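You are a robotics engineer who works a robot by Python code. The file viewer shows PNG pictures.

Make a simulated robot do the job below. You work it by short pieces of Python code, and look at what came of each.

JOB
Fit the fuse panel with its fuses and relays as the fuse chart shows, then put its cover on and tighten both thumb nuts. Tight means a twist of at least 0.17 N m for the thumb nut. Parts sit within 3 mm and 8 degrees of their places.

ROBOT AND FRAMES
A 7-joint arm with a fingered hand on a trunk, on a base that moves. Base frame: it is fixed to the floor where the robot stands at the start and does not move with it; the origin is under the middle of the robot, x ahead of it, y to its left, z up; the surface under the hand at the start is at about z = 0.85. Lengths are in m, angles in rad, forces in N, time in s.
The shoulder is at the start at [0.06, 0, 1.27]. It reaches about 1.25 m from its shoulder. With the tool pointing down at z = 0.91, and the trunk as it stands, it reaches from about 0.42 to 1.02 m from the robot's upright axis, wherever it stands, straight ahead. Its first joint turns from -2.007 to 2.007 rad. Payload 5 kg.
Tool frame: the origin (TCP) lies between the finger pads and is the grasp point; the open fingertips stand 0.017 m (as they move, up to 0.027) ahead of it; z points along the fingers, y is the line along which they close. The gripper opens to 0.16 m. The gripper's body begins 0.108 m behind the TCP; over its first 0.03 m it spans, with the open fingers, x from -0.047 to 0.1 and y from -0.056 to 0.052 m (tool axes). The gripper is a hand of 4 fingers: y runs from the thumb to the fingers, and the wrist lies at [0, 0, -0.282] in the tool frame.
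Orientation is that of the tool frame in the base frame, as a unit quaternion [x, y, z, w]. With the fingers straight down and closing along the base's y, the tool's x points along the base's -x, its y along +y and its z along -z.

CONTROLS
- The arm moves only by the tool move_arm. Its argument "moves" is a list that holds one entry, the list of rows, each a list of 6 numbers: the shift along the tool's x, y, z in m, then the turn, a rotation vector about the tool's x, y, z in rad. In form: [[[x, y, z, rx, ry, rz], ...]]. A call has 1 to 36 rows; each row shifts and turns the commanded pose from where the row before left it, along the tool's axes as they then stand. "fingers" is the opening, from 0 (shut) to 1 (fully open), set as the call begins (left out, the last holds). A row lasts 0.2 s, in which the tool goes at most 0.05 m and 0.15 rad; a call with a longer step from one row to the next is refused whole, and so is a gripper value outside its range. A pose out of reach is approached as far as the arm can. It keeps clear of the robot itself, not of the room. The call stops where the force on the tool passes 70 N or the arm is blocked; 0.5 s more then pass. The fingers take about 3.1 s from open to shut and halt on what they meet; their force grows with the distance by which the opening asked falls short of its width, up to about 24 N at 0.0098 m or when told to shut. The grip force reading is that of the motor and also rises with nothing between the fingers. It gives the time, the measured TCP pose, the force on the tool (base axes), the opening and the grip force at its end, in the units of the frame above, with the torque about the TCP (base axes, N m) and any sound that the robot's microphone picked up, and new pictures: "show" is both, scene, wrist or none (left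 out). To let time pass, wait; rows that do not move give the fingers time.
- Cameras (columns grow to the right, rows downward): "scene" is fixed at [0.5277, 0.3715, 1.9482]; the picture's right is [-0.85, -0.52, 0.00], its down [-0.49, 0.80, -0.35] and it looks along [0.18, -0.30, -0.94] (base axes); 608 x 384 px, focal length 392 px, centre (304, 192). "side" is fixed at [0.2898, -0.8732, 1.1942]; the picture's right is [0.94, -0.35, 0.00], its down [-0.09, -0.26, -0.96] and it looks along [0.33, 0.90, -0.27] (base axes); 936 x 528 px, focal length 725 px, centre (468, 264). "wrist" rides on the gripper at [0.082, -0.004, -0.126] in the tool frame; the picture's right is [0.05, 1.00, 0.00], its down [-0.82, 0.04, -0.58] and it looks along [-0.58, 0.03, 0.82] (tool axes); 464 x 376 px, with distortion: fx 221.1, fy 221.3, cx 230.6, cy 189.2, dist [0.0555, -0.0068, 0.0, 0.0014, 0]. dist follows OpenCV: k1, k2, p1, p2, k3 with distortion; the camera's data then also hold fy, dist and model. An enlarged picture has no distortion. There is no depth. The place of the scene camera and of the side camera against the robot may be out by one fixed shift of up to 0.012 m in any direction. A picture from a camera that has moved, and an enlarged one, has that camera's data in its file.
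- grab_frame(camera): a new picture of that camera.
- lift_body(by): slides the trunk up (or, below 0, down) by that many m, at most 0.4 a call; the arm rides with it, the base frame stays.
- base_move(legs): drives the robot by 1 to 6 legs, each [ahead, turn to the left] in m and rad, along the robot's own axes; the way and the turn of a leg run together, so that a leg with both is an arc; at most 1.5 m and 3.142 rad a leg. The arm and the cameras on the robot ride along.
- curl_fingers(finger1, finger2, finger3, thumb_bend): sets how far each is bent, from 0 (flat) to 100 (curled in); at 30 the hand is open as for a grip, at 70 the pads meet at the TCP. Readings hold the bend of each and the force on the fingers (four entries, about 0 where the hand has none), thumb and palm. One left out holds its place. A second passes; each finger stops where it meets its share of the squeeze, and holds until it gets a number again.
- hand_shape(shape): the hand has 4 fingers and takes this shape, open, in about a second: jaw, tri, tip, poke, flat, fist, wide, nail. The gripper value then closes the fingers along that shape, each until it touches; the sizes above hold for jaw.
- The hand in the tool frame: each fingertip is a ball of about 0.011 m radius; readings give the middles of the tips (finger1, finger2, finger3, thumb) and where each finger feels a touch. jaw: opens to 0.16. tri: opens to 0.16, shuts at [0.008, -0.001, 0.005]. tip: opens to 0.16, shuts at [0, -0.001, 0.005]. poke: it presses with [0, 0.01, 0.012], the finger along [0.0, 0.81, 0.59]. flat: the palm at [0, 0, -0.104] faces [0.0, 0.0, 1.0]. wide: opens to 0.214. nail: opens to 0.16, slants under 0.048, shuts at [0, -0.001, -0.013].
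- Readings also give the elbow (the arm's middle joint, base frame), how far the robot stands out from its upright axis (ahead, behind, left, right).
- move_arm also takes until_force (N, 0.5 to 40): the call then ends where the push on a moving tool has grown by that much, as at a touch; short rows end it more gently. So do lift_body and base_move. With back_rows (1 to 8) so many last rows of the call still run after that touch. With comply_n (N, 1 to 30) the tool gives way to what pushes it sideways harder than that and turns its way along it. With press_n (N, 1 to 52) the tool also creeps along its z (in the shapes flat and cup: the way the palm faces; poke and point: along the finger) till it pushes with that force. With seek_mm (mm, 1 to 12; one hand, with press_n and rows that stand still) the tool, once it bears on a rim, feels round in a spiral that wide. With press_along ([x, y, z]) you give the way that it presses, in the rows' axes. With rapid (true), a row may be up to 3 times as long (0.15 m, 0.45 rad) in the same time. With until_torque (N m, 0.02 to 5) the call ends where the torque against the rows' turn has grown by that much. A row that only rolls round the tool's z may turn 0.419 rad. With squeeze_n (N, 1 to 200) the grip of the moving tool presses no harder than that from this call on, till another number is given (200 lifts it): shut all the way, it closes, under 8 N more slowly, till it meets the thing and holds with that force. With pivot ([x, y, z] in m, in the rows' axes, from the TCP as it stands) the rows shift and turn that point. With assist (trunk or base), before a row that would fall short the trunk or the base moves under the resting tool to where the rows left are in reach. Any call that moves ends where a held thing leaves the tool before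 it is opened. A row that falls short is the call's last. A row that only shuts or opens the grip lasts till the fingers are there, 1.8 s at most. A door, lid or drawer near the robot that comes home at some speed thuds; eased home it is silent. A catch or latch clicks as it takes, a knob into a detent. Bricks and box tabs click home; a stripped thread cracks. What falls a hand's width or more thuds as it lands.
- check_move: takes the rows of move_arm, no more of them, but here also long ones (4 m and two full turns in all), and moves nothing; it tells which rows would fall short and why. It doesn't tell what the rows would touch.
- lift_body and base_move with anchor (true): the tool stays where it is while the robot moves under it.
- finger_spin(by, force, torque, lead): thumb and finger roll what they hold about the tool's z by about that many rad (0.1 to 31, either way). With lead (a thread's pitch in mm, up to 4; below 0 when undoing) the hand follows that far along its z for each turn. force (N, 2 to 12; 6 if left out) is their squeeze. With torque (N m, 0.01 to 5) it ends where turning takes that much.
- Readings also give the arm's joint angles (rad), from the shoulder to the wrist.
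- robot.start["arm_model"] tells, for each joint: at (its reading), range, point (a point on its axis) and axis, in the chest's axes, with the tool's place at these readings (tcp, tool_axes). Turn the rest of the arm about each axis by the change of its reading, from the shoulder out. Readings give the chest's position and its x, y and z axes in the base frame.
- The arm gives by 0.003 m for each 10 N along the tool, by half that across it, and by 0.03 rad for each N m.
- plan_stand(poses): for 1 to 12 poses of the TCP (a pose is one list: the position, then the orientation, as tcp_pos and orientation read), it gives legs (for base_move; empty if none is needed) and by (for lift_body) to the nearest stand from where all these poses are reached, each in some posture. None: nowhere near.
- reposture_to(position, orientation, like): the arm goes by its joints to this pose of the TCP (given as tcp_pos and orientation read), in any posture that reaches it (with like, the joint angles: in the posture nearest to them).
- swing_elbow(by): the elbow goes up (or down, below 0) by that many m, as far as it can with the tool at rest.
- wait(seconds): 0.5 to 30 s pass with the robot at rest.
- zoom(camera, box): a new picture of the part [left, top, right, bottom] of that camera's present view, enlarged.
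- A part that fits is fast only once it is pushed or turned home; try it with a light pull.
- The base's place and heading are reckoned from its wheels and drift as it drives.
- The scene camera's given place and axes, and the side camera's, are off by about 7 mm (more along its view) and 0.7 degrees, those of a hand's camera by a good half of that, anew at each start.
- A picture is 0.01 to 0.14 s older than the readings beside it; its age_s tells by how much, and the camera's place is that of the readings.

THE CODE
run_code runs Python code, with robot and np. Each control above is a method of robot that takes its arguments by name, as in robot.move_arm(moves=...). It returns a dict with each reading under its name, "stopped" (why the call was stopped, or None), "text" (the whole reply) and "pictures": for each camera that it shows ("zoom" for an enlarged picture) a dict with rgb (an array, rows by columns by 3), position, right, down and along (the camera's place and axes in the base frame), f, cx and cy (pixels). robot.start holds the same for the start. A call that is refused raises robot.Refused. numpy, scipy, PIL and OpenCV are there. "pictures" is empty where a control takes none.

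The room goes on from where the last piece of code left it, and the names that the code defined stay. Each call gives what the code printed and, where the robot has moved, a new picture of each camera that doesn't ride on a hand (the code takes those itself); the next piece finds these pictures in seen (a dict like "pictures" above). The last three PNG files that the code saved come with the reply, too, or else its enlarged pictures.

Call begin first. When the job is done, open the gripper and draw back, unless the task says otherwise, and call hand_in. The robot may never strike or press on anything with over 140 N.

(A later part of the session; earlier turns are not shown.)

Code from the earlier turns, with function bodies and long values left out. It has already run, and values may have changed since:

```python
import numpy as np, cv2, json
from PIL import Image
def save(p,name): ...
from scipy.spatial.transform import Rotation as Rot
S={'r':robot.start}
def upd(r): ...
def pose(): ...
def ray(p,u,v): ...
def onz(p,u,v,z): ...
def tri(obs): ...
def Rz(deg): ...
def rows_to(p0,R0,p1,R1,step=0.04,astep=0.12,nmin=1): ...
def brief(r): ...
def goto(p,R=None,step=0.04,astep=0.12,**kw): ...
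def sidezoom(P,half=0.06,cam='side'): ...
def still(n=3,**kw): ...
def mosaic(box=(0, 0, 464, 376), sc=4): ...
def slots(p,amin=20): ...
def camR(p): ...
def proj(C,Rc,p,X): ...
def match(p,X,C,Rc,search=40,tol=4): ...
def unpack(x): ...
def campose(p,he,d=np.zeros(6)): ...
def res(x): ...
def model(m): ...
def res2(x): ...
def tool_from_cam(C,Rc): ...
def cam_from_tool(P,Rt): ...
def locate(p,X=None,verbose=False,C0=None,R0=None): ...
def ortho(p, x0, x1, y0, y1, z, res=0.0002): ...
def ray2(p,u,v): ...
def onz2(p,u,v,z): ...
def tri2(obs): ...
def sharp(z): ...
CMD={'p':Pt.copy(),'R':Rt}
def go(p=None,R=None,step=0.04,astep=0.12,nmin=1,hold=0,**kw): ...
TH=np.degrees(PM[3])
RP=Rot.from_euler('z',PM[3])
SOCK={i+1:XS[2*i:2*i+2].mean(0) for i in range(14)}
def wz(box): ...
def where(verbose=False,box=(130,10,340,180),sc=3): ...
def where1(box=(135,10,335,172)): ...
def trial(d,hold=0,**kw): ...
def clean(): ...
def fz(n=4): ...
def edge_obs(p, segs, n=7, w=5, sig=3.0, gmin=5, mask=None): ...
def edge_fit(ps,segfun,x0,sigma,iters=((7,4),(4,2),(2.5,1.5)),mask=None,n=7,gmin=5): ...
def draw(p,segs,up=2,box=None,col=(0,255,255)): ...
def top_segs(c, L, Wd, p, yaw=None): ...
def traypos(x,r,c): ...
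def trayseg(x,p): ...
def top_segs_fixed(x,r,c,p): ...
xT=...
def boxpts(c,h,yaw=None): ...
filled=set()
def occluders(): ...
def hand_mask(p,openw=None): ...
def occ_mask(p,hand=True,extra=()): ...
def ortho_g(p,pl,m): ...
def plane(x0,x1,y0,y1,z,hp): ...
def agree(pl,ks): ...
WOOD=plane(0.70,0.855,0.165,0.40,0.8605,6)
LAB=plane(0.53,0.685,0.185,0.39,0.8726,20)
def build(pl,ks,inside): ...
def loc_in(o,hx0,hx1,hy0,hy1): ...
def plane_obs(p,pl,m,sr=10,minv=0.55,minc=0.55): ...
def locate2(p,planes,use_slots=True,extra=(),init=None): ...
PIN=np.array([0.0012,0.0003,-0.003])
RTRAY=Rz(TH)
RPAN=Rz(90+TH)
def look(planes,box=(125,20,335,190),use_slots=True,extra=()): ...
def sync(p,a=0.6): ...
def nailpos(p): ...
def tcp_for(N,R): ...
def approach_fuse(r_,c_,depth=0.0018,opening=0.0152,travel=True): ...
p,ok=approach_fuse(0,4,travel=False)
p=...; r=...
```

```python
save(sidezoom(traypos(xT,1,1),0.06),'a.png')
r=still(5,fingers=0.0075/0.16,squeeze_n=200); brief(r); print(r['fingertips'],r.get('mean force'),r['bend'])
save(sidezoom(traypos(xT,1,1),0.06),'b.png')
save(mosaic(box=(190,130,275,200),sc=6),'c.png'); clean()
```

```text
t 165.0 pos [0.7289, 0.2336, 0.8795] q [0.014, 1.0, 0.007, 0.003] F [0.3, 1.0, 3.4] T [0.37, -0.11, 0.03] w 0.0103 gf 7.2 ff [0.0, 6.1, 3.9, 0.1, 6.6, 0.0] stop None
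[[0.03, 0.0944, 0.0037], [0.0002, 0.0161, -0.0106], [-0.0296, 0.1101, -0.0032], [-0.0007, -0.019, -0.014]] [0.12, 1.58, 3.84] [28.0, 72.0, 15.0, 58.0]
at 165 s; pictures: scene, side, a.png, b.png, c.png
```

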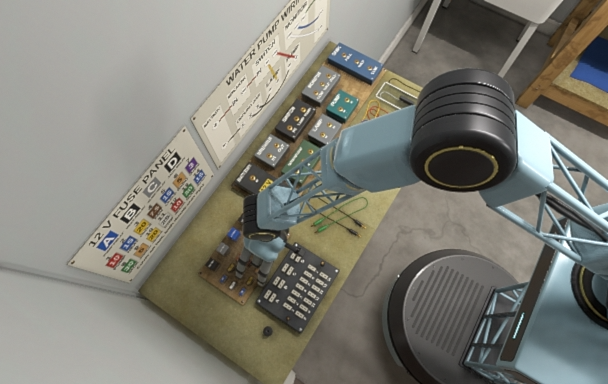

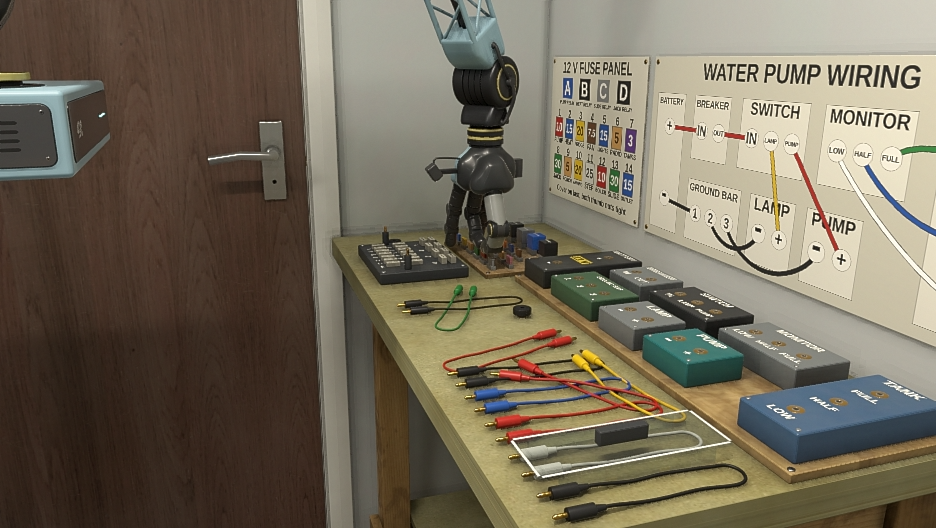

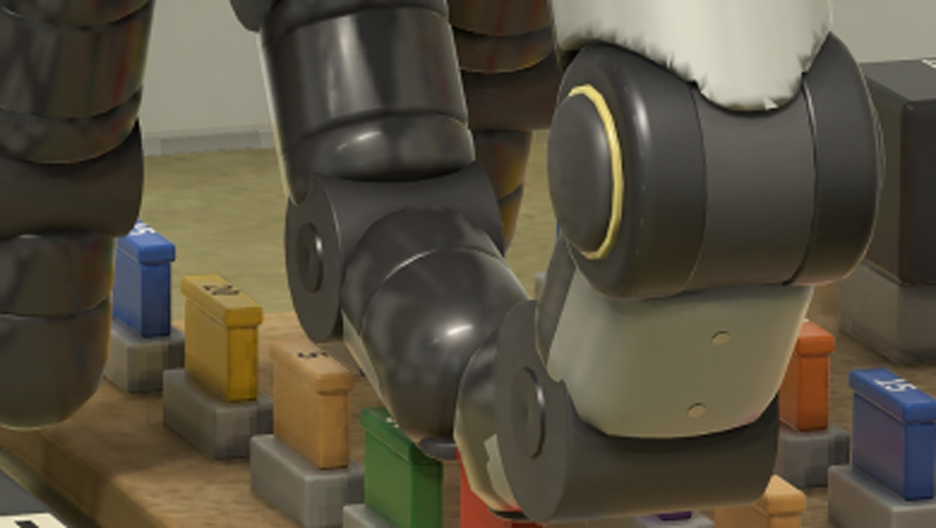

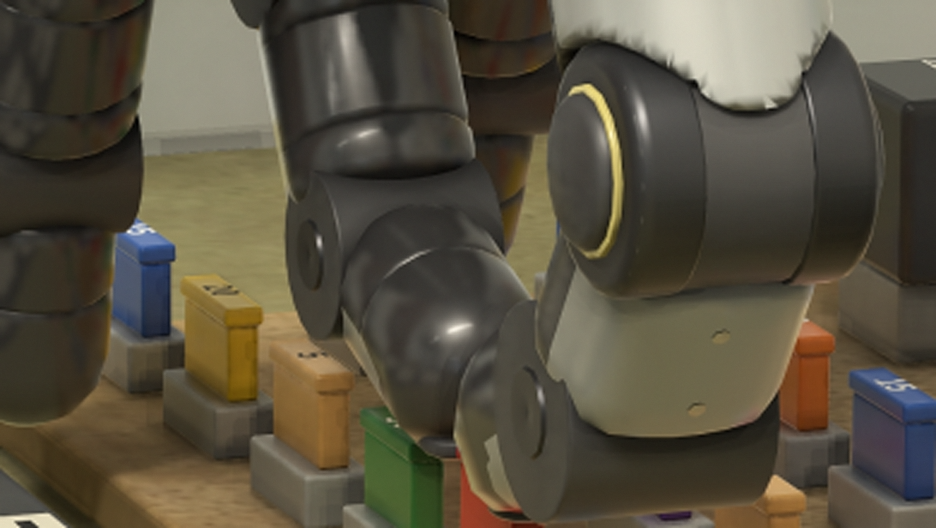

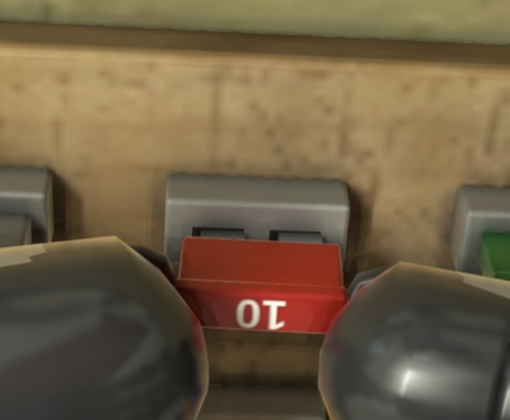

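```python
r=upd(robot.curl_fingers(finger1=0,finger3=0)); print(r['text'])
r=still(4); brief(r); print(r['fingertips'],r.get('mean force'),r['bend'])
save(sidezoom(traypos(xT,1,2),0.08),'b.png')
save(mosaic(box=(190,130,275,200),sc=6),'c.png'); clean()
```

```text
t: 166.0
tcp_pos: [0.7277, 0.2333, 0.8777]
orientation: [0.014, 1.0, 0.001, 0.001]
ft_force: [0.4, -0.3, -0.4]
mean force: [0.17, 0.38, 1.12]
wrist_torque: [0.01, 0.0, -0.01]
gripper_width: 0.1304
gripper_force: 6.0
shape: fingers
bend: [2.0, 72.0, 0.0, 58.0]
finger forces: [0.0, 6.4, 0.1, 0.0, 6.4, 0.0]
fingertips: [[0.0294, 0.1244, -0.0141], [0.0003, 0.0164, -0.0124], [-0.0308, 0.1263, -0.0158], [-0.0007, -0.019, -0.014]]
touch: [-, [0.0014, 0.0097, -0.002], -, [0.0016, -0.0104, -0.0027]]
joint angles: [-0.18, 0.955, 0.216, 1.651, -0.325, 0.569, -0.962]
elbow: [0.4815, 0.0848, 1.5245]
trunk travel left (down, up): [-0.625, 0.365]
robot x, y, heading: [0.0021, -0.0007, 0.002]
stands out: [0.797, 0.31, 0.372, 0.35]
chest position: [-0.0004, -0.0004, 1.2694]
chest axes: [[1.0, -0.0001, -0.0001], [0.0001, 1.0, -0.0002], [0.0001, 0.0002, 1.0]]
t 166.9 pos [0.7277, 0.2334, 0.8777] q [0.014, 1.0, 0.001, 0.001] F [-0.2, -0.4, 1.5] T [0.01, -0.01, 0.01] w 0.1303 gf 6.0 ff [0.0, 6.4, 0.0, 0.0, 6.4, 0.0] stop None
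[[0.0299, 0.123, -0.0138], [0.0003, 0.0164, -0.0124], [-0.0308, 0.1263, -0.0158], [-0.0007, -0.019, -0.014]] [-0.02, 0.06, -0.23] [2.0, 72.0, 0.0, 58.0]
at 167 s; pictures: scene, side, b.png, c.png
```

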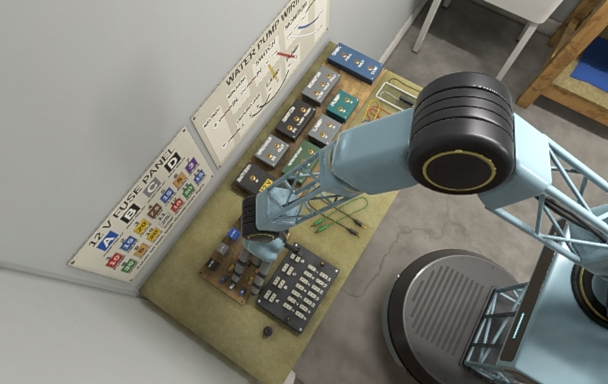

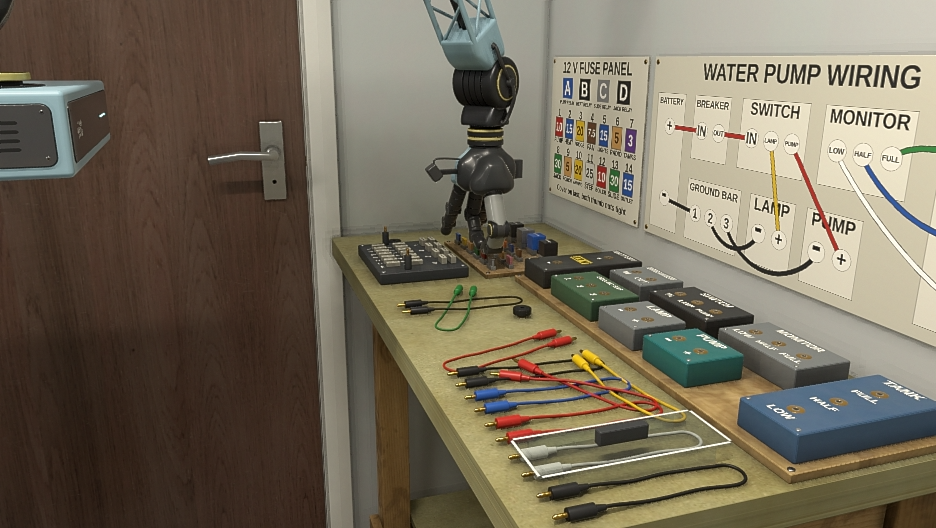

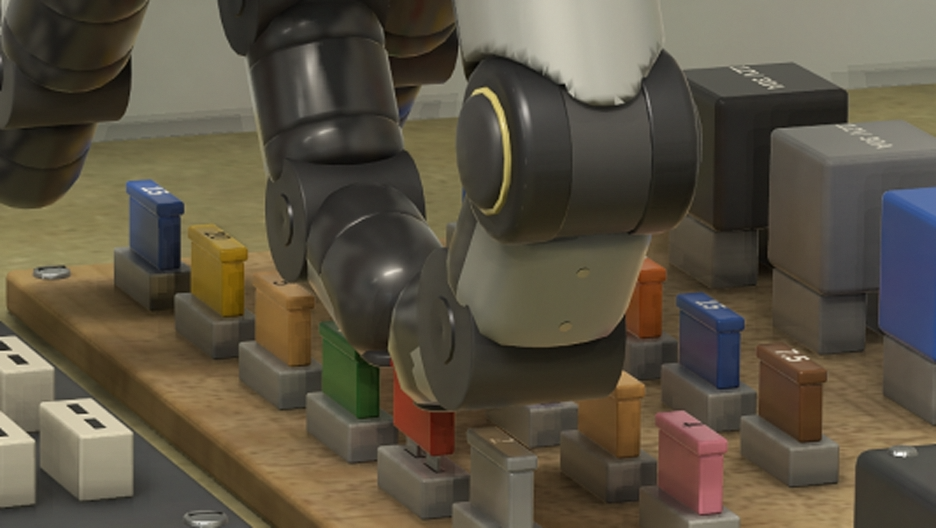

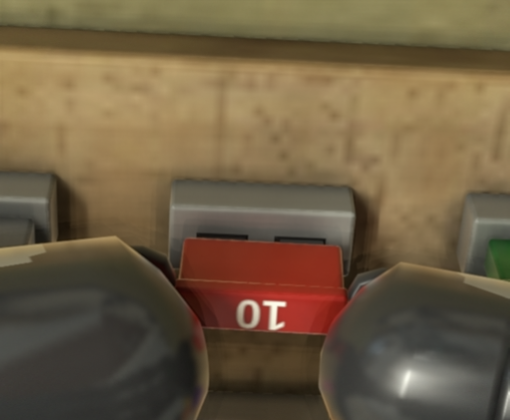

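```python
p=look([WOOD]); sync(p,0.7)
r=go(CMD['p']+[0,0,0.010],step=0.003,hold=1); brief(r)
r=go(CMD['p']+[0,0,0.05],step=0.015,hold=1); brief(r)
save(sidezoom(traypos(xT,1,2),0.08),'a.png')
r=go(tcp_for(SOCK[12]+[0,0,0.075],RPAN),RPAN,step=0.03,astep=0.12); brief(r)
r=go(tcp_for(SOCK[12]+[0,0,0.030],RPAN),RPAN,step=0.015,hold=2); brief(r)
p=look([LAB]); print(p['info'],(nailpos(p)-SOCK[12])*1000); sync(p,0.8)
H0=mosaic(box=(190,120,275,200),sc=6); save(H0,'b.png'); save(sidezoom(SOCK[12]+[0,0,0.015],0.05),'c.png'); clean()
```

```text
t 168.0 pos [0.7279, 0.2336, 0.8877] q [0.014, 1.0, 0.001, 0.001] F [1.1, -0.7, -0.4] T [0.02, -0.02, 0.01] w 0.1303 gf 6.6 ff [0.0, 6.5, 0.0, 0.0, 6.4, 0.0] stop None
t 169.4 pos [0.7315, 0.2349, 0.9364] q [0.013, 1.0, 0.0, -0.001] F [-0.7, 0.2, 0.1] T [0.01, -0.01, 0.01] w 0.1303 gf 6.7 ff [0.0, 6.5, 0.1, 0.0, 6.5, 0.1] stop None
t 172.6 pos [0.5692, 0.2686, 0.9497] q [-0.695, 0.719, 0.001, -0.004] F [-0.1, -0.1, 0.9] T [0.04, 0.02, -0.04] w 0.1303 gf 6.1 ff [0.0, 6.4, 0.0, 0.0, 6.3, 0.1] stop None
t 173.7 pos [0.5685, 0.2699, 0.9056] q [-0.695, 0.719, 0.001, -0.004] F [-0.6, -0.1, 0.4] T [0.01, -0.02, -0.01] w 0.1303 gf 6.5 ff [0.0, 6.5, 0.0, 0.1, 6.5, 0.0] stop None
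(8, 12, 0.032) [ 1.6835  1.8531 29.6135]
at 174 s; pictures: scene, side, a.png, b.png, c.png
```

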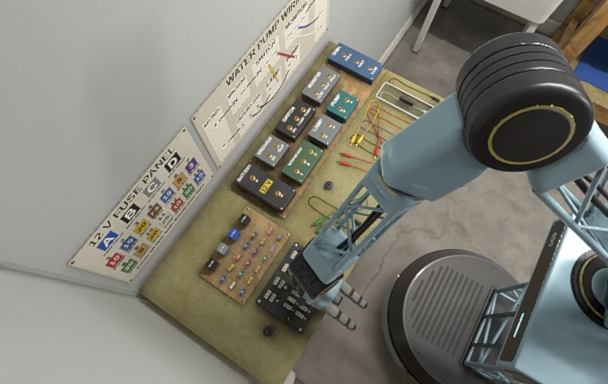

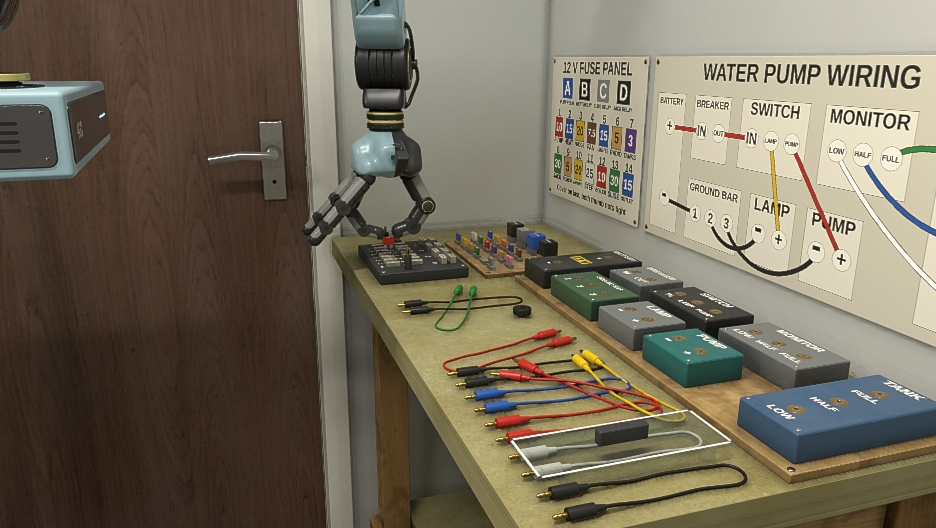

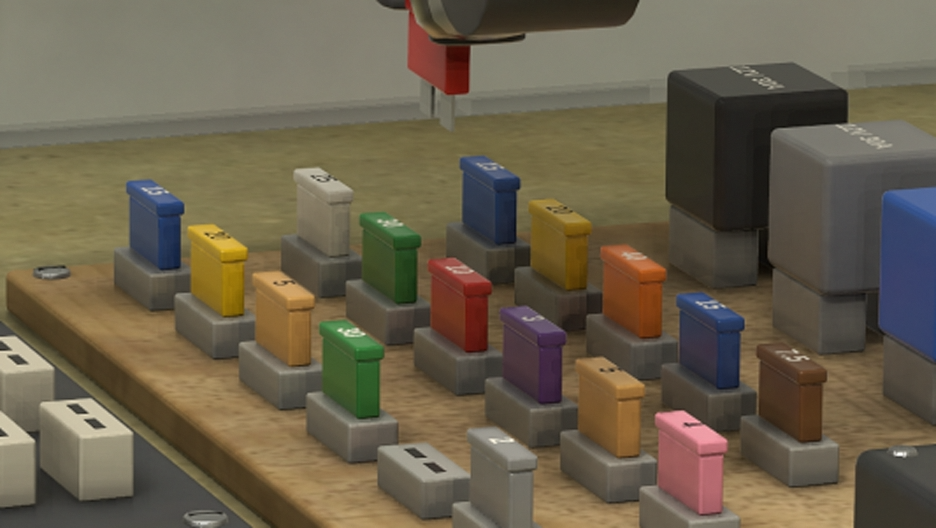

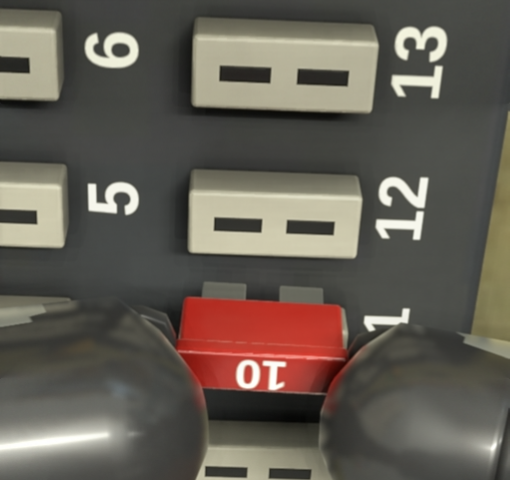

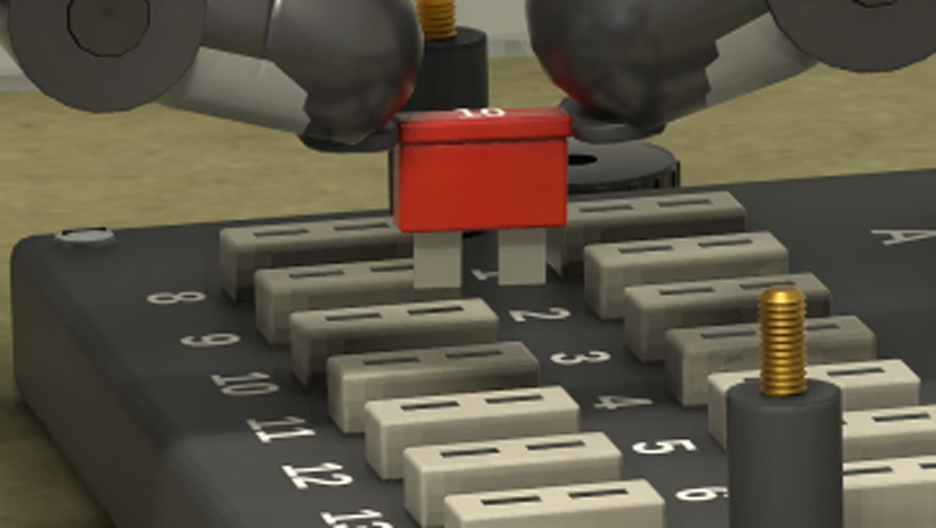

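```python
FD=dict(L=0.0191,W=0.0051,Lb=0.0185,Wb=0.0042,Hb=0.0123,bl=0.0065,bt=0.0007,bw=0.0052)
def fuse_pts(x,Q):   # x: top centre (tool frame) + rotvec ; Q in fuse frame (x toward camera, y length, z down)
    return np.array(x[:3])+Rot.from_rotvec(x[3:6]).apply(np.array(Q,float))
def fuse_segs(x,p=None,D=None):
    D=D or FD; L,W,Lb,Wb,Hb,bl,bt,bw=[D[k] for k in('L','W','Lb','Wb','Hb','bl','bt','bw')]; e=0.00015
    s=[((-W/2+e,-0.0055,e),(-W/2+e,0.0055,e)),((Wb/2-e,-Lb*0.46,Hb-e),(Wb/2-e,Lb*0.46,Hb-e))]
    for g in(-1,1):
        s.append(((Wb/2-e,g*Lb/2,0.005),(Wb/2-e,g*Lb/2,Hb-0.0008)))
        c=g*0.00465
        s.append(((bt/2,c-bw*0.38,Hb+bl),(bt/2,c+bw*0.38,Hb+bl)))
        for h in(-1,1): s.append(((bt/2,c+h*bw/2,Hb+bl-0.0024),(bt/2,c+h*bw/2,Hb+bl-0.0005)))
    return [tuple(fuse_pts(x,q)) for q in s]
def toolview(p):
    q=dict(p); q.pop('_b',None); q['C'],q['R']=cam_from_tool([0,0,0],Rot.identity()); return q
def held_zoom(): return toolview(wz((194,135,271.3,197.7)))
q=held_zoom()
x0=np.array([0.0012,-0.0002,-0.0048,0,0,0])
x,n,e=edge_fit([q],fuse_segs,x0,[.002,.002,.0005,.05,.05,.03],iters=((9,6),(4,2),(2.5,1.5)),n=10); print(x*1000,n,e)
def f2(y,p):
    D=dict(FD); D['Lb'],D['Wb'],D['bl'],D['bw']=y[6:10]; return fuse_segs(y,p,D)
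y,n,e=edge_fit([q],f2,np.r_[x[:2],-0.0048,0,0,0,0.0185,0.0042,0.0065,0.0052],[.002,.002,.0003,.02,.01,.02,.001,.0005,.0005,.0005],iters=((5,3),(3,2),(2.5,1.5)),n=10); print(y*1000,n,e)
Image.fromarray(np.vstack([draw(q,fuse_segs(x),up=4,box=(120,60,360,230)),draw(q,f2(y,q),up=4,box=(120,60,360,230))])).save('a.png'); clean()
```

```text
[  0.2257  -0.2939  -3.7706 -37.1008  17.0939  -6.453 ] 52 0.24566620645544704
[  0.8126  -0.328   -4.6142 -36.9367   0.0324  -6.7796  18.2928   4.5649   6.8461   5.2515] 49 0.10455570652131654
at 174 s; pictures: a.png
```

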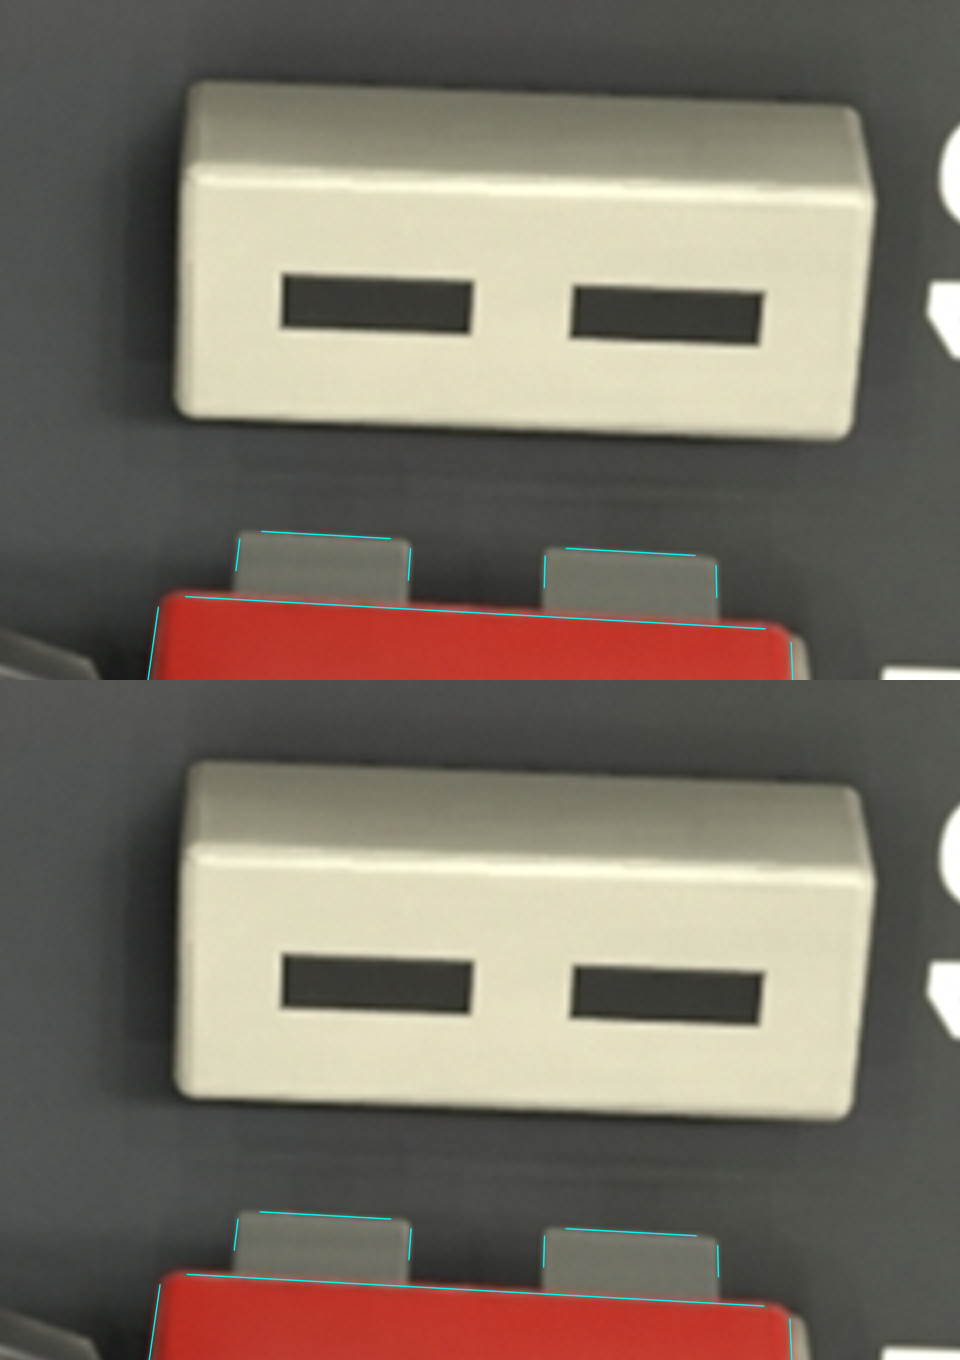

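```python
FD.update(Lb=0.0183,Wb=0.0045,bl=0.0068)
HT=FD['Hb']+FD['bl']
def fit_held(x0,sig=(.002,.002,.0006,.05,.05,.03),iters=((9,6),(4,2),(2.5,1.5))):
    q=held_zoom(); x,n,e=edge_fit([q],fuse_segs,np.array(x0,float),sig,iters=iters,n=10); q['x']=x
    return x,n,e,q
def pose_for_tip(x,tip,Rpart=RPAN):
    Rt=Rpart*Rot.from_rotvec(x[3:6]).inv(); return np.array(tip)-Rt.apply(fuse_pts(x,[0,0,HT])),Rt
def tip_err(p,x,k):
    t=p['P']+p['Rt'].apply(fuse_pts(x,[0,0,HT])); return RP.inv().apply(t-SOCK[k]),(RPAN.inv()*p['Rt']*Rot.from_rotvec(x[3:6])).as_rotvec()
def held_box(p,x): return [p_ for p_ in [CMD['p']+CMD['R'].apply(fuse_pts(x,[[a*0.004,b*0.011,c] for a in(-1,1) for b in(-1,1) for c in(0,HT)]))]]
xh,n,e,q=fit_held(y[:6]); print(xh*1000,n,e)
K=12
for h in (0.006,0.002):
    go(*pose_for_tip(xh,SOCK[K]+[0,0,h]),step=0.005,hold=2); p=look([LAB],extra=held_box(p,xh)); te,re=tip_err(p,xh,K); print(p['info'],(te*1000).round(2),(re*1000).round(1)); sync(p,0.6)
F0=fz(5)
for h in (0.001,0.0,-0.001,-0.002,-0.003):
    r=go(*pose_for_tip(xh,SOCK[K]+[0,0,h]),step=0.005,hold=4); p=look([LAB],extra=held_box(p,xh)); x2,n,e,q=fit_held(xh,iters=((5,3),(2.5,1.5))); te,re=tip_err(p,x2,K)
    F=np.array(r['mean force'])-F0
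    print(h,p['info'],(te*1000).round(2),(re*1000).round(1),F.round(1),r['finger forces'],((x2-xh)*1000).round(1),[l for l in r['text'].split('\n') if 'sound' in l])
    if F[2]>2.5: break
save(q,'a.png'); save(sidezoom(SOCK[12]+[0,0,0.01],0.05),'b.png'); clean()
```

```text
[  0.8233  -0.3407  -4.6305 -38.1133   1.5576  -7.7131] 49 0.09428591268865803
(8, 12, 0.025) [0.77 0.7  6.7 ] [ 2.5  4.4 -5. ]
(6, 10, 0.04) [ 0.12 -1.09  1.06] [-3.4 -1.8  3.4]
0.001 (6, 10, 0.023) [ 0.35 -0.67  0.33] [10.9 28.   8. ] [-0.2  0.3  0.1] [0.0, 6.5, 0.1, 0.1, 6.4, 0.0] [-0.3  0.1  0.6  8.8 23.3  3.9] []
0.0 (5, 10, 0.027) [-0.78 -0.22 -0.48] [22.2 23.2 16.4] [0.4 0.  1. ] [0.0, 6.7, 0.1, 0.0, 7.1, 0.0] [-0.3  0.2  0.5 20.7 18.7 13. ] []
-0.001 (5, 10, 0.029) [-0.66  0.42 -1.56] [ 9.6 -3.7  9.2] [-0.6  0.4  1.4] [0.1, 6.9, 0.0, 0.0, 6.6, 0.1] [-0.8  0.3  1.   8.3 -8.8  6.1] []
-0.002 (5, 10, 0.027) [-0.69  0.52 -1.71] [ 8.7 -8.5  9.1] [-0.3  0.4  2.4] [0.1, 7.4, 0.0, 0.0, 7.3, 0.0] [ -0.7   0.3   0.7   7.5 -13.7   6.3] []
-0.003 (5, 9, 0.022) [-0.68  0.65 -1.91] [ 10.8 -11.9  10.7] [-0.5  0.1  2.9] [0.0, 7.4, 0.1, 0.1, 7.2, 0.0] [ -0.6   0.3   0.7   9.  -16.3   7.9] []
at 182 s; pictures: scene, side, a.png, b.png
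```

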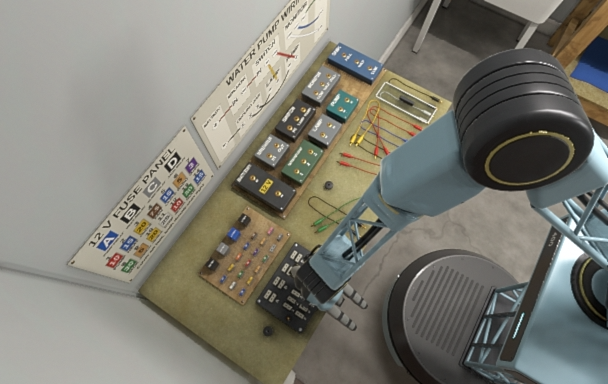

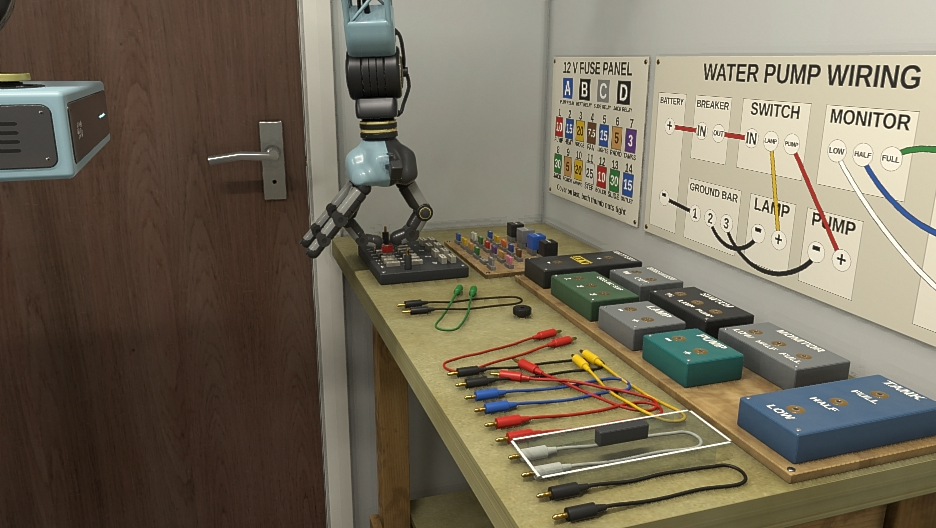

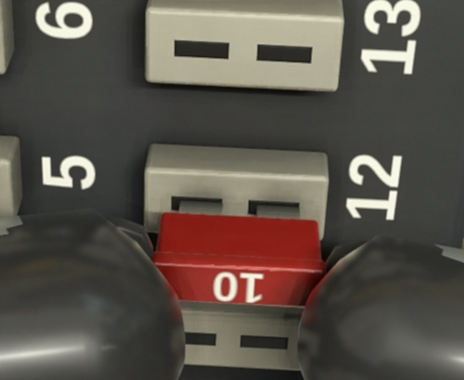

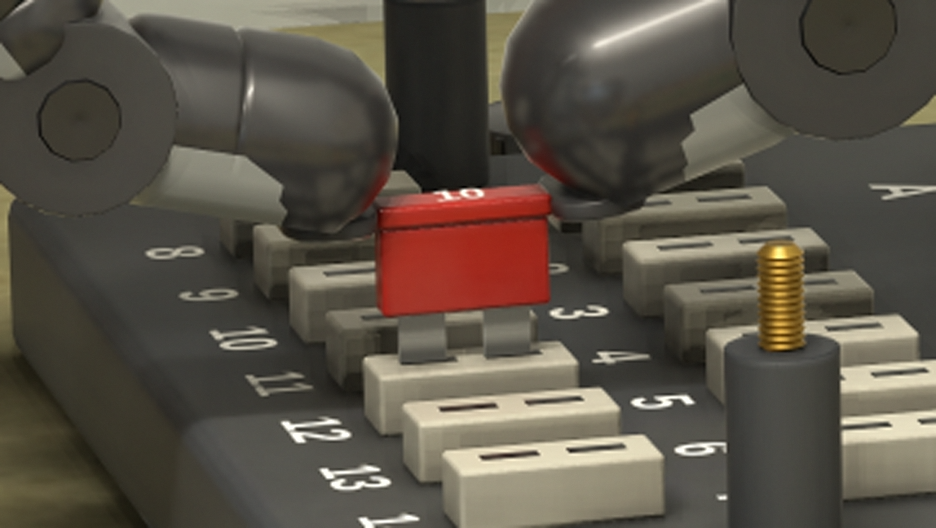

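```python
def extra_lines(r):
    known=('t:','tcp_pos','orientation','ft_force','mean force','wrist_torque','gripper_','shape','bend','finger forces','fingertips','touch','joint','elbow','trunk','robot x','stands','chest')
    return [l for l in r['text'].split('\n') if not l.startswith(known)]
CMD['p']=CMD['p']+RP.apply([-0.0004,0,0])
for i in range(10):
    r=go(CMD['p']+[0,0,-0.001],hold=4); p=look([LAB],extra=held_box(p,xh)); te,re=tip_err(p,xh,K)
    F=np.array(r['mean force'])-F0
    print(i,p['info'],(te*1000).round(2),F.round(1),r['finger forces'],r['fingertips'][1],r['fingertips'][3],extra_lines(r))
    if F[2]>11: break
save(held_zoom(),'a.png'); save(sidezoom(SOCK[12]+[0,0,0.01],0.05),'b.png'); clean()
```

```text
0 (5, 9, 0.026) [ 0.1  -0.19 -2.75] [-2.   0.   2.6] [0.0, 8.5, 0.0, 0.1, 6.0, 0.0] [0.0003, 0.0164, -0.0124] [0.0, -0.0188, -0.0145] []
1 (5, 8, 0.027) [ 0.38 -0.84 -3.39] [-0.5  0.6  3.9] [0.0, 9.6, 0.0, 0.0, 7.4, 0.1] [0.0003, 0.0165, -0.0134] [0.0, -0.0188, -0.0145] []
2 (5, 8, 0.017) [ 0.23 -0.88 -3.73] [ 0.8 -0.   5.1] [0.0, 9.9, 0.0, 0.0, 9.0, 0.1] [0.0003, 0.0165, -0.0134] [0.0, -0.0188, -0.0145] []
3 (5, 8, 0.039) [ 0.41 -0.67 -4.  ] [-0.8  0.2  5.2] [0.0, 9.2, 0.0, 0.0, 9.1, 0.0] [0.0003, 0.0165, -0.0134] [0.0, -0.0188, -0.0145] []
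4 (5, 8, 0.027) [ 0.93 -1.84 -5.33] [0.4 0.4 6.6] [0.0, 6.9, 0.0, 0.0, 8.8, 0.0] [0.0001, 0.0151, -0.0123] [0.0, -0.0188, -0.0145] []
5 (5, 8, 0.027) [ 1.74 -0.67 -6.62] [1.2 0.1 5.3] [0.0, 5.4, 0.1, 0.0, 9.2, 0.1] [0.0001, 0.0151, -0.0123] [0.0007, -0.0184, -0.0144] []
6 (5, 8, 0.028) [ 2.52 -0.76 -7.6 ] [1.7 0.4 5.8] [0.0, 5.1, 0.1, 0.0, 10.3, 0.0] [0.0004, 0.0142, -0.0124] [0.0004, -0.0173, -0.0153] []
7 (5, 8, 0.023) [ 2.7  -0.76 -7.66] [2.2 0.1 5.3] [0.0, 4.7, 0.1, 0.1, 11.5, 0.1] [0.0004, 0.0142, -0.0124] [0.0004, -0.0173, -0.0153] []
8 (5, 8, 0.023) [ 2.38 -0.76 -8.44] [4.4 1.  8.2] [0.0, 5.3, 0.0, 0.1, 12.6, 0.1] [0.0004, 0.0142, -0.0124] [0.0004, -0.0173, -0.0153] []
9 (5, 8, 0.041) [ 2.48 -0.65 -9.12] [3.6 0.1 9.6] [0.0, 6.6, 0.0, 0.0, 13.0, 0.0] [0.0004, 0.0142, -0.0124] [0.0004, -0.0173, -0.0153] []
at 193 s; pictures: scene, side, a.png, b.png
```

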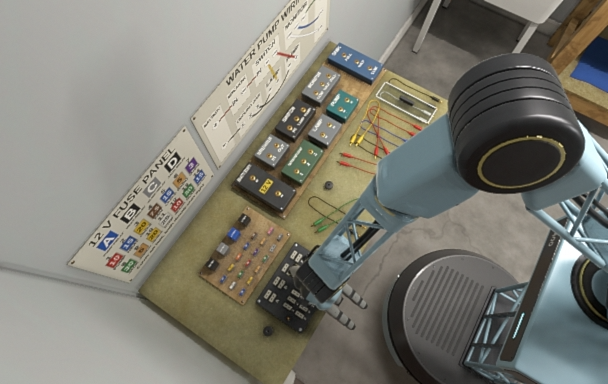

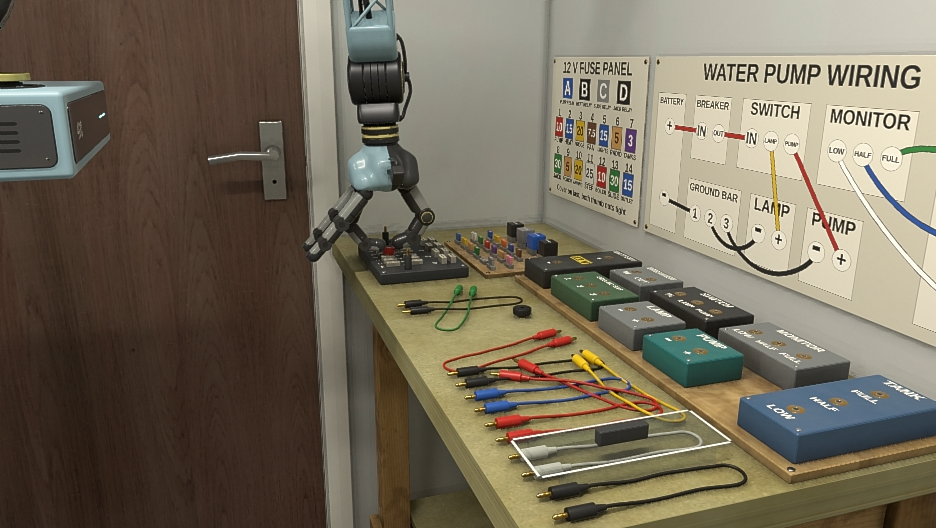

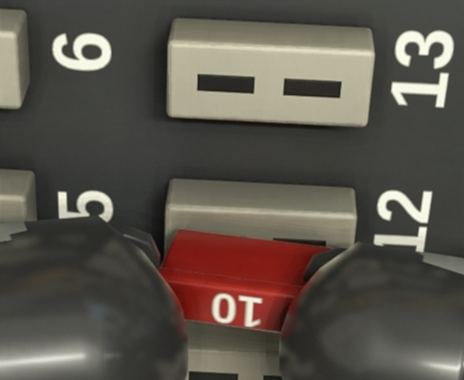

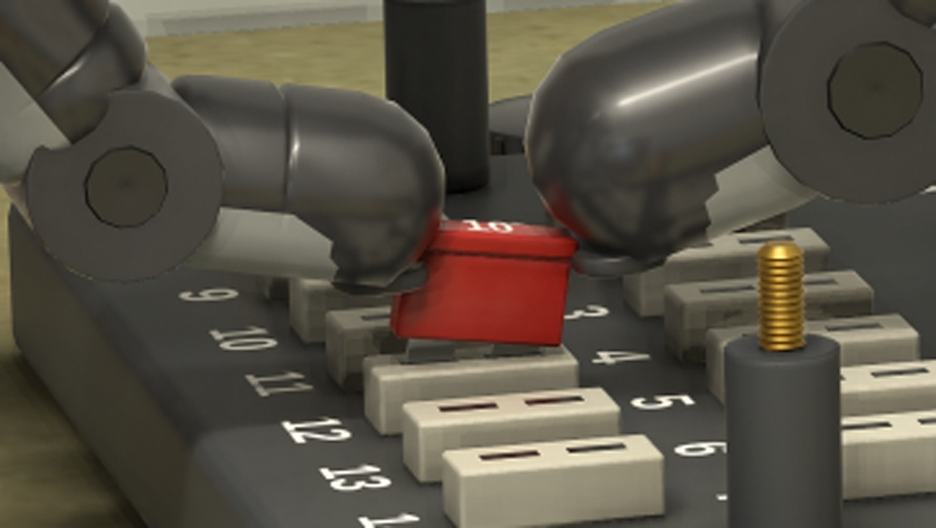

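```python
r=go(CMD['p']+RP.apply([-0.001,0,0.003]),step=0.001,hold=3); print(r['mean force'],r['finger forces'])
r=still(2,fingers=0.019/0.16); print(r['text'])
save(sidezoom(SOCK[12]+[0,0,0.01],0.07),'a.png')
```

```text
[4.48, 1.41, 1.48] [0.0, 4.6, 0.1, 0.0, 9.4, 0.0]
t: 196.5
tcp_pos: [0.5665, 0.2666, 0.8839]
orientation: [-0.692, 0.722, -0.016, 0.013]
ft_force: [-0.1, 0.0, -1.3]
mean force: [1.49, 0.44, 0.87]
wrist_torque: [0.0, 0.01, -0.02]
gripper_width: 0.0183
gripper_force: 0.1
shape: nail
bend: [2.0, 71.0, 1.0, 56.0]
finger forces: [0.1, 0.1, 0.1, 0.1, 0.1, 0.1]
fingertips: [[0.0305, 0.1237, -0.0134], [0.0002, 0.0188, -0.0122], [-0.0307, 0.1247, -0.0146], [0.0006, -0.0216, -0.0142]]
joint angles: [-0.171, 0.831, 0.389, 2.053, -0.887, 0.4, -1.822]
elbow: [0.4485, 0.0858, 1.5758]
joints allow a turn about the tool's z of: [6.283, -1.396]
trunk travel left (down, up): [-0.625, 0.365]
robot x, y, heading: [0.0021, -0.0007, 0.002]
stands out: [0.654, 0.31, 0.35, 0.35]
chest position: [-0.0003, 0.0003, 1.2696]
chest axes: [[1.0, 0.0, -0.0001], [0.0, 1.0, -0.0002], [0.0001, 0.0002, 1.0]]
at 197 s; pictures: scene, side, a.png
```

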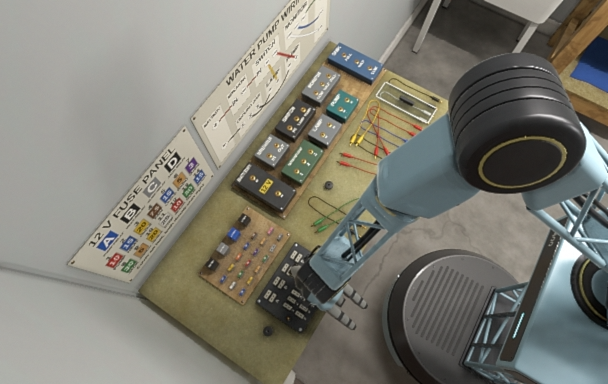

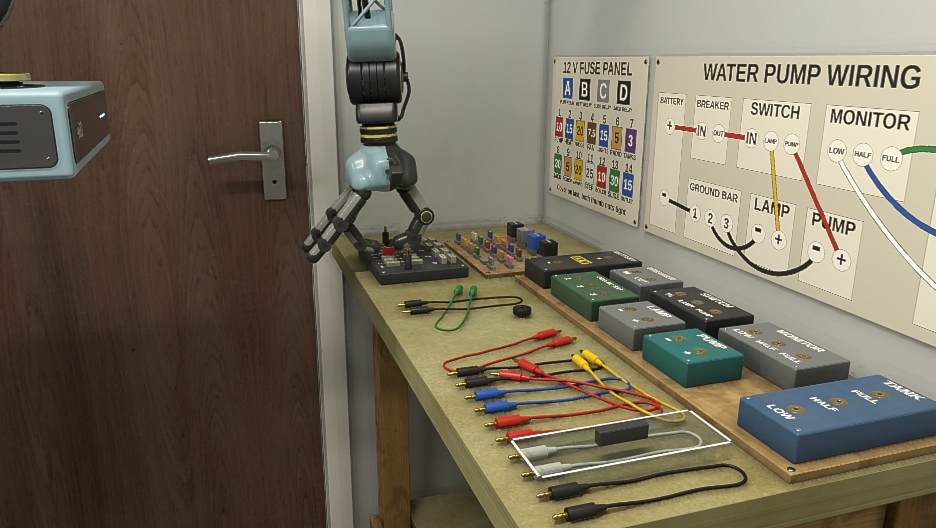

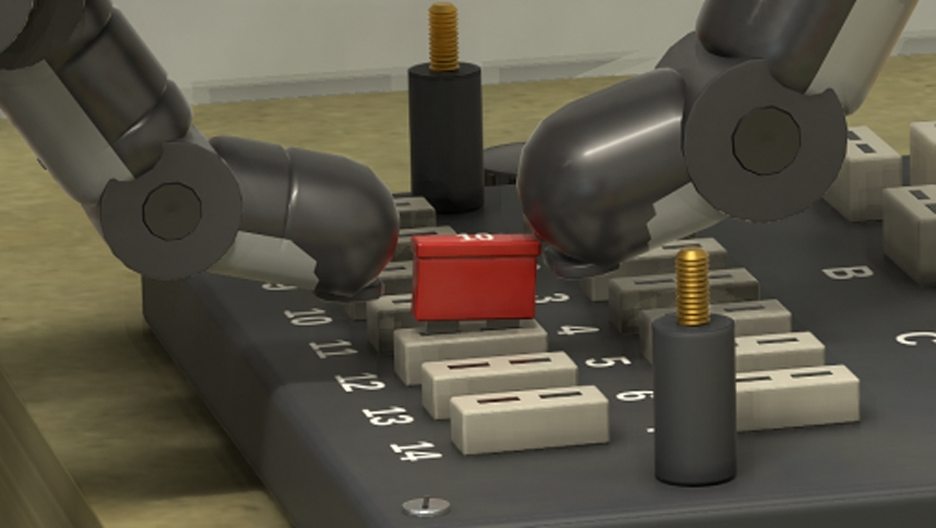

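```python
r=go(CMD['p']+RP.apply([0.001,0,0.016]),step=0.004,hold=1)
go(tcp_for(SOCK[12]+[0,0,0.022],RPAN),RPAN,hold=1)
for w_ in (0.008,0.004,0.001,0.0):
    for j in range(2):
        r=still(1,fingers=w_/0.16); print(w_,r['t'],r['gripper_width'],r['gripper_force'],r['bend'],r['fingertips'][0])
r=still(5); print(r['t'],r['gripper_width'],r['gripper_force'],r['bend'],r['fingertips'])
filled.add(12)
p=look([LAB]); print(p['info'],(nailpos(p)-SOCK[12])*1000); sync(p,0.7)
r=go(tcp_for(SOCK[12]+[0,0,0.016],RPAN),RPAN,hold=4); F0=np.array(r['mean force'])
for i in range(14):
    r=go(CMD['p']+[0,0,-0.001],hold=3); p=look([LAB]); F=np.array(r['mean force'])-F0
    print(i,p['info'],(RP.inv().apply(nailpos(p)-SOCK[12])*1000).round(2),F.round(1),r['finger forces'],r['fingertips'][1],r['fingertips'][3],extra_lines(r))
    if F[2]>18: break
save(sidezoom(SOCK[12]+[0,0,0.01],0.05),'a.png')
r=go(tcp_for(SOCK[12]+[0,0,0.03],RPAN),step=0.006,hold=1)
save(sidezoom(SOCK[12]+[0,0,0.01],0.05),'b.png'); clean()
```

```text
0.008 200.1 0.0078 0.1 [3.0, 73.0, 1.0, 59.0] [0.0306, 0.1236, -0.0129]
0.008 200.5 0.0078 0.0 [2.0, 73.0, 1.0, 59.0] [0.03, 0.124, -0.0154]
0.004 201.2 0.0058 4.2 [4.0, 74.0, 4.0, 86.0] [0.03, 0.1216, -0.0114]
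0.004 201.8 0.0035 0.1 [4.0, 74.0, 2.0, 86.0] [0.03, 0.1216, -0.0114]
0.001 202.5 0.0 22.0 [1.0, 75.0, 2.0, 85.0] [0.0301, 0.1254, -0.0148]
0.001 203.2 0.0 23.9 [15.0, 76.0, 17.0, 86.0] [0.0299, 0.1093, -0.0014]
0.0 208.4 0.0 24.3 [27.0, 76.0, 27.0, 86.0] [0.0297, 0.0949, 0.0037]
0.0 208.7 0.0 23.8 [27.0, 76.0, 27.0, 86.0] [0.0297, 0.0949, 0.0037]
209.8 0.0 23.9 [27.0, 76.0, 27.0, 86.0] [[0.0297, 0.0949, 0.0037], [0.001, 0.0072, -0.0134], [-0.0297, 0.094, 0.0043], [0.0, -0.0104, -0.0142]]
(7, 10, 0.027) [ 0.4367 -0.5239 22.1315]
0 (5, 8, 0.017) [ 0.33  0.32 15.  ] [ 0.   0.1 -0. ] [0.0, 0.0, 0.0, 0.1, 0.0, 0.0] [0.001, 0.0072, -0.0134] [0.0, -0.0104, -0.0142] []
1 (5, 8, 0.029) [-0.42 -0.1  14.77] [-0.2  0.1 -0.3] [0.1, 0.0, 0.1, 0.1, 0.1, 0.1] [0.001, 0.0072, -0.0134] [0.0, -0.0104, -0.0142] []
2 (5, 8, 0.026) [-0.33  0.11 13.85] [0.2 0.1 0.8] [0.1, 0.0, 0.0, 0.1, 0.0, 0.0] [0.001, 0.0072, -0.0134] [0.0, -0.0104, -0.0142] []
3 (5, 8, 0.026) [ 0.1  -0.4  13.61] [-0.4  0.1  2.7] [0.1, 0.0, 0.0, 0.0, 0.0, 0.1] [0.001, 0.0072, -0.0134] [0.0, -0.0104, -0.0142] []
4 (5, 8, 0.019) [-0.39 -0.3  12.98] [-0.3  0.   3.4] [0.0, 0.1, 0.1, 0.0, 0.1, 0.0] [0.001, 0.0072, -0.0134] [0.0, -0.0104, -0.0142] []
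5 (5, 8, 0.02) [ 0.27  0.51 12.59] [-1.2  0.2  5.8] [0.1, 0.0, 0.1, 0.0, 0.0, 0.0] [0.001, 0.0072, -0.0134] [0.0, -0.0104, -0.0142] []
6 (5, 8, 0.023) [-0.34  0.15 12.01] [-0.1  0.5  7.3] [0.0, 0.0, 0.0, 0.1, 0.1, 0.0] [0.001, 0.0072, -0.0134] [0.0, -0.0104, -0.0142] []
7 (5, 8, 0.02) [-0.41 -0.29 11.73] [-2.   0.4  8.6] [0.1, 0.0, 0.0, 0.1, 0.1, 0.1] [0.001, 0.0072, -0.0134] [0.0, -0.0104, -0.0142] ['heard: snap']
8 (5, 8, 0.03) [-0.45 -0.09 10.75] [-1.2  0.5  8.9] [0.1, 0.0, 0.1, 0.0, 0.0, 0.0] [0.001, 0.0072, -0.0134] [0.0, -0.0104, -0.0142] []
9 (5, 8, 0.022) [-0.33  0.09 10.45] [-1.   0.2 10.4] [0.1, 0.0, 0.1, 0.0, 0.0, 0.0] [0.001, 0.0072, -0.0134] [0.0, -0.0104, -0.0142] []
10 (5, 8, 0.025) [-0.3   0.25 10.3 ] [-1.1  0.3 11.4] [0.0, 0.0, 0.0, 0.0, 0.1, 0.0] [0.001, 0.0072, -0.0134] [0.0, -0.0104, -0.0142] []
11 (5, 8, 0.025) [-0.39  0.09  9.94] [-0.2  0.2 13.1] [0.1, 0.0, 0.1, 0.0, 0.0, 0.1] [-0.0001, 0.0059, -0.0136] [-0.0006, -0.01, -0.0161] []
12 (5, 8, 0.017) [-0.08 -0.04  9.43] [-2.1  0.9 17.5] [0.0, 0.1, 0.1, 0.0, 0.1, 0.0] [-0.0001, 0.0062, -0.014] [-0.0006, -0.01, -0.0161] []
13 (5, 8, 0.029) [-0.05 -0.11  9.18] [-3.3  1.1 18.4] [0.1, 0.0, 0.0, 0.0, 0.0, 0.0] [-0.0001, 0.0062, -0.014] [-0.0006, -0.01, -0.0161] []
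at 225 s; pictures: scene, side, a.png, b.png
```

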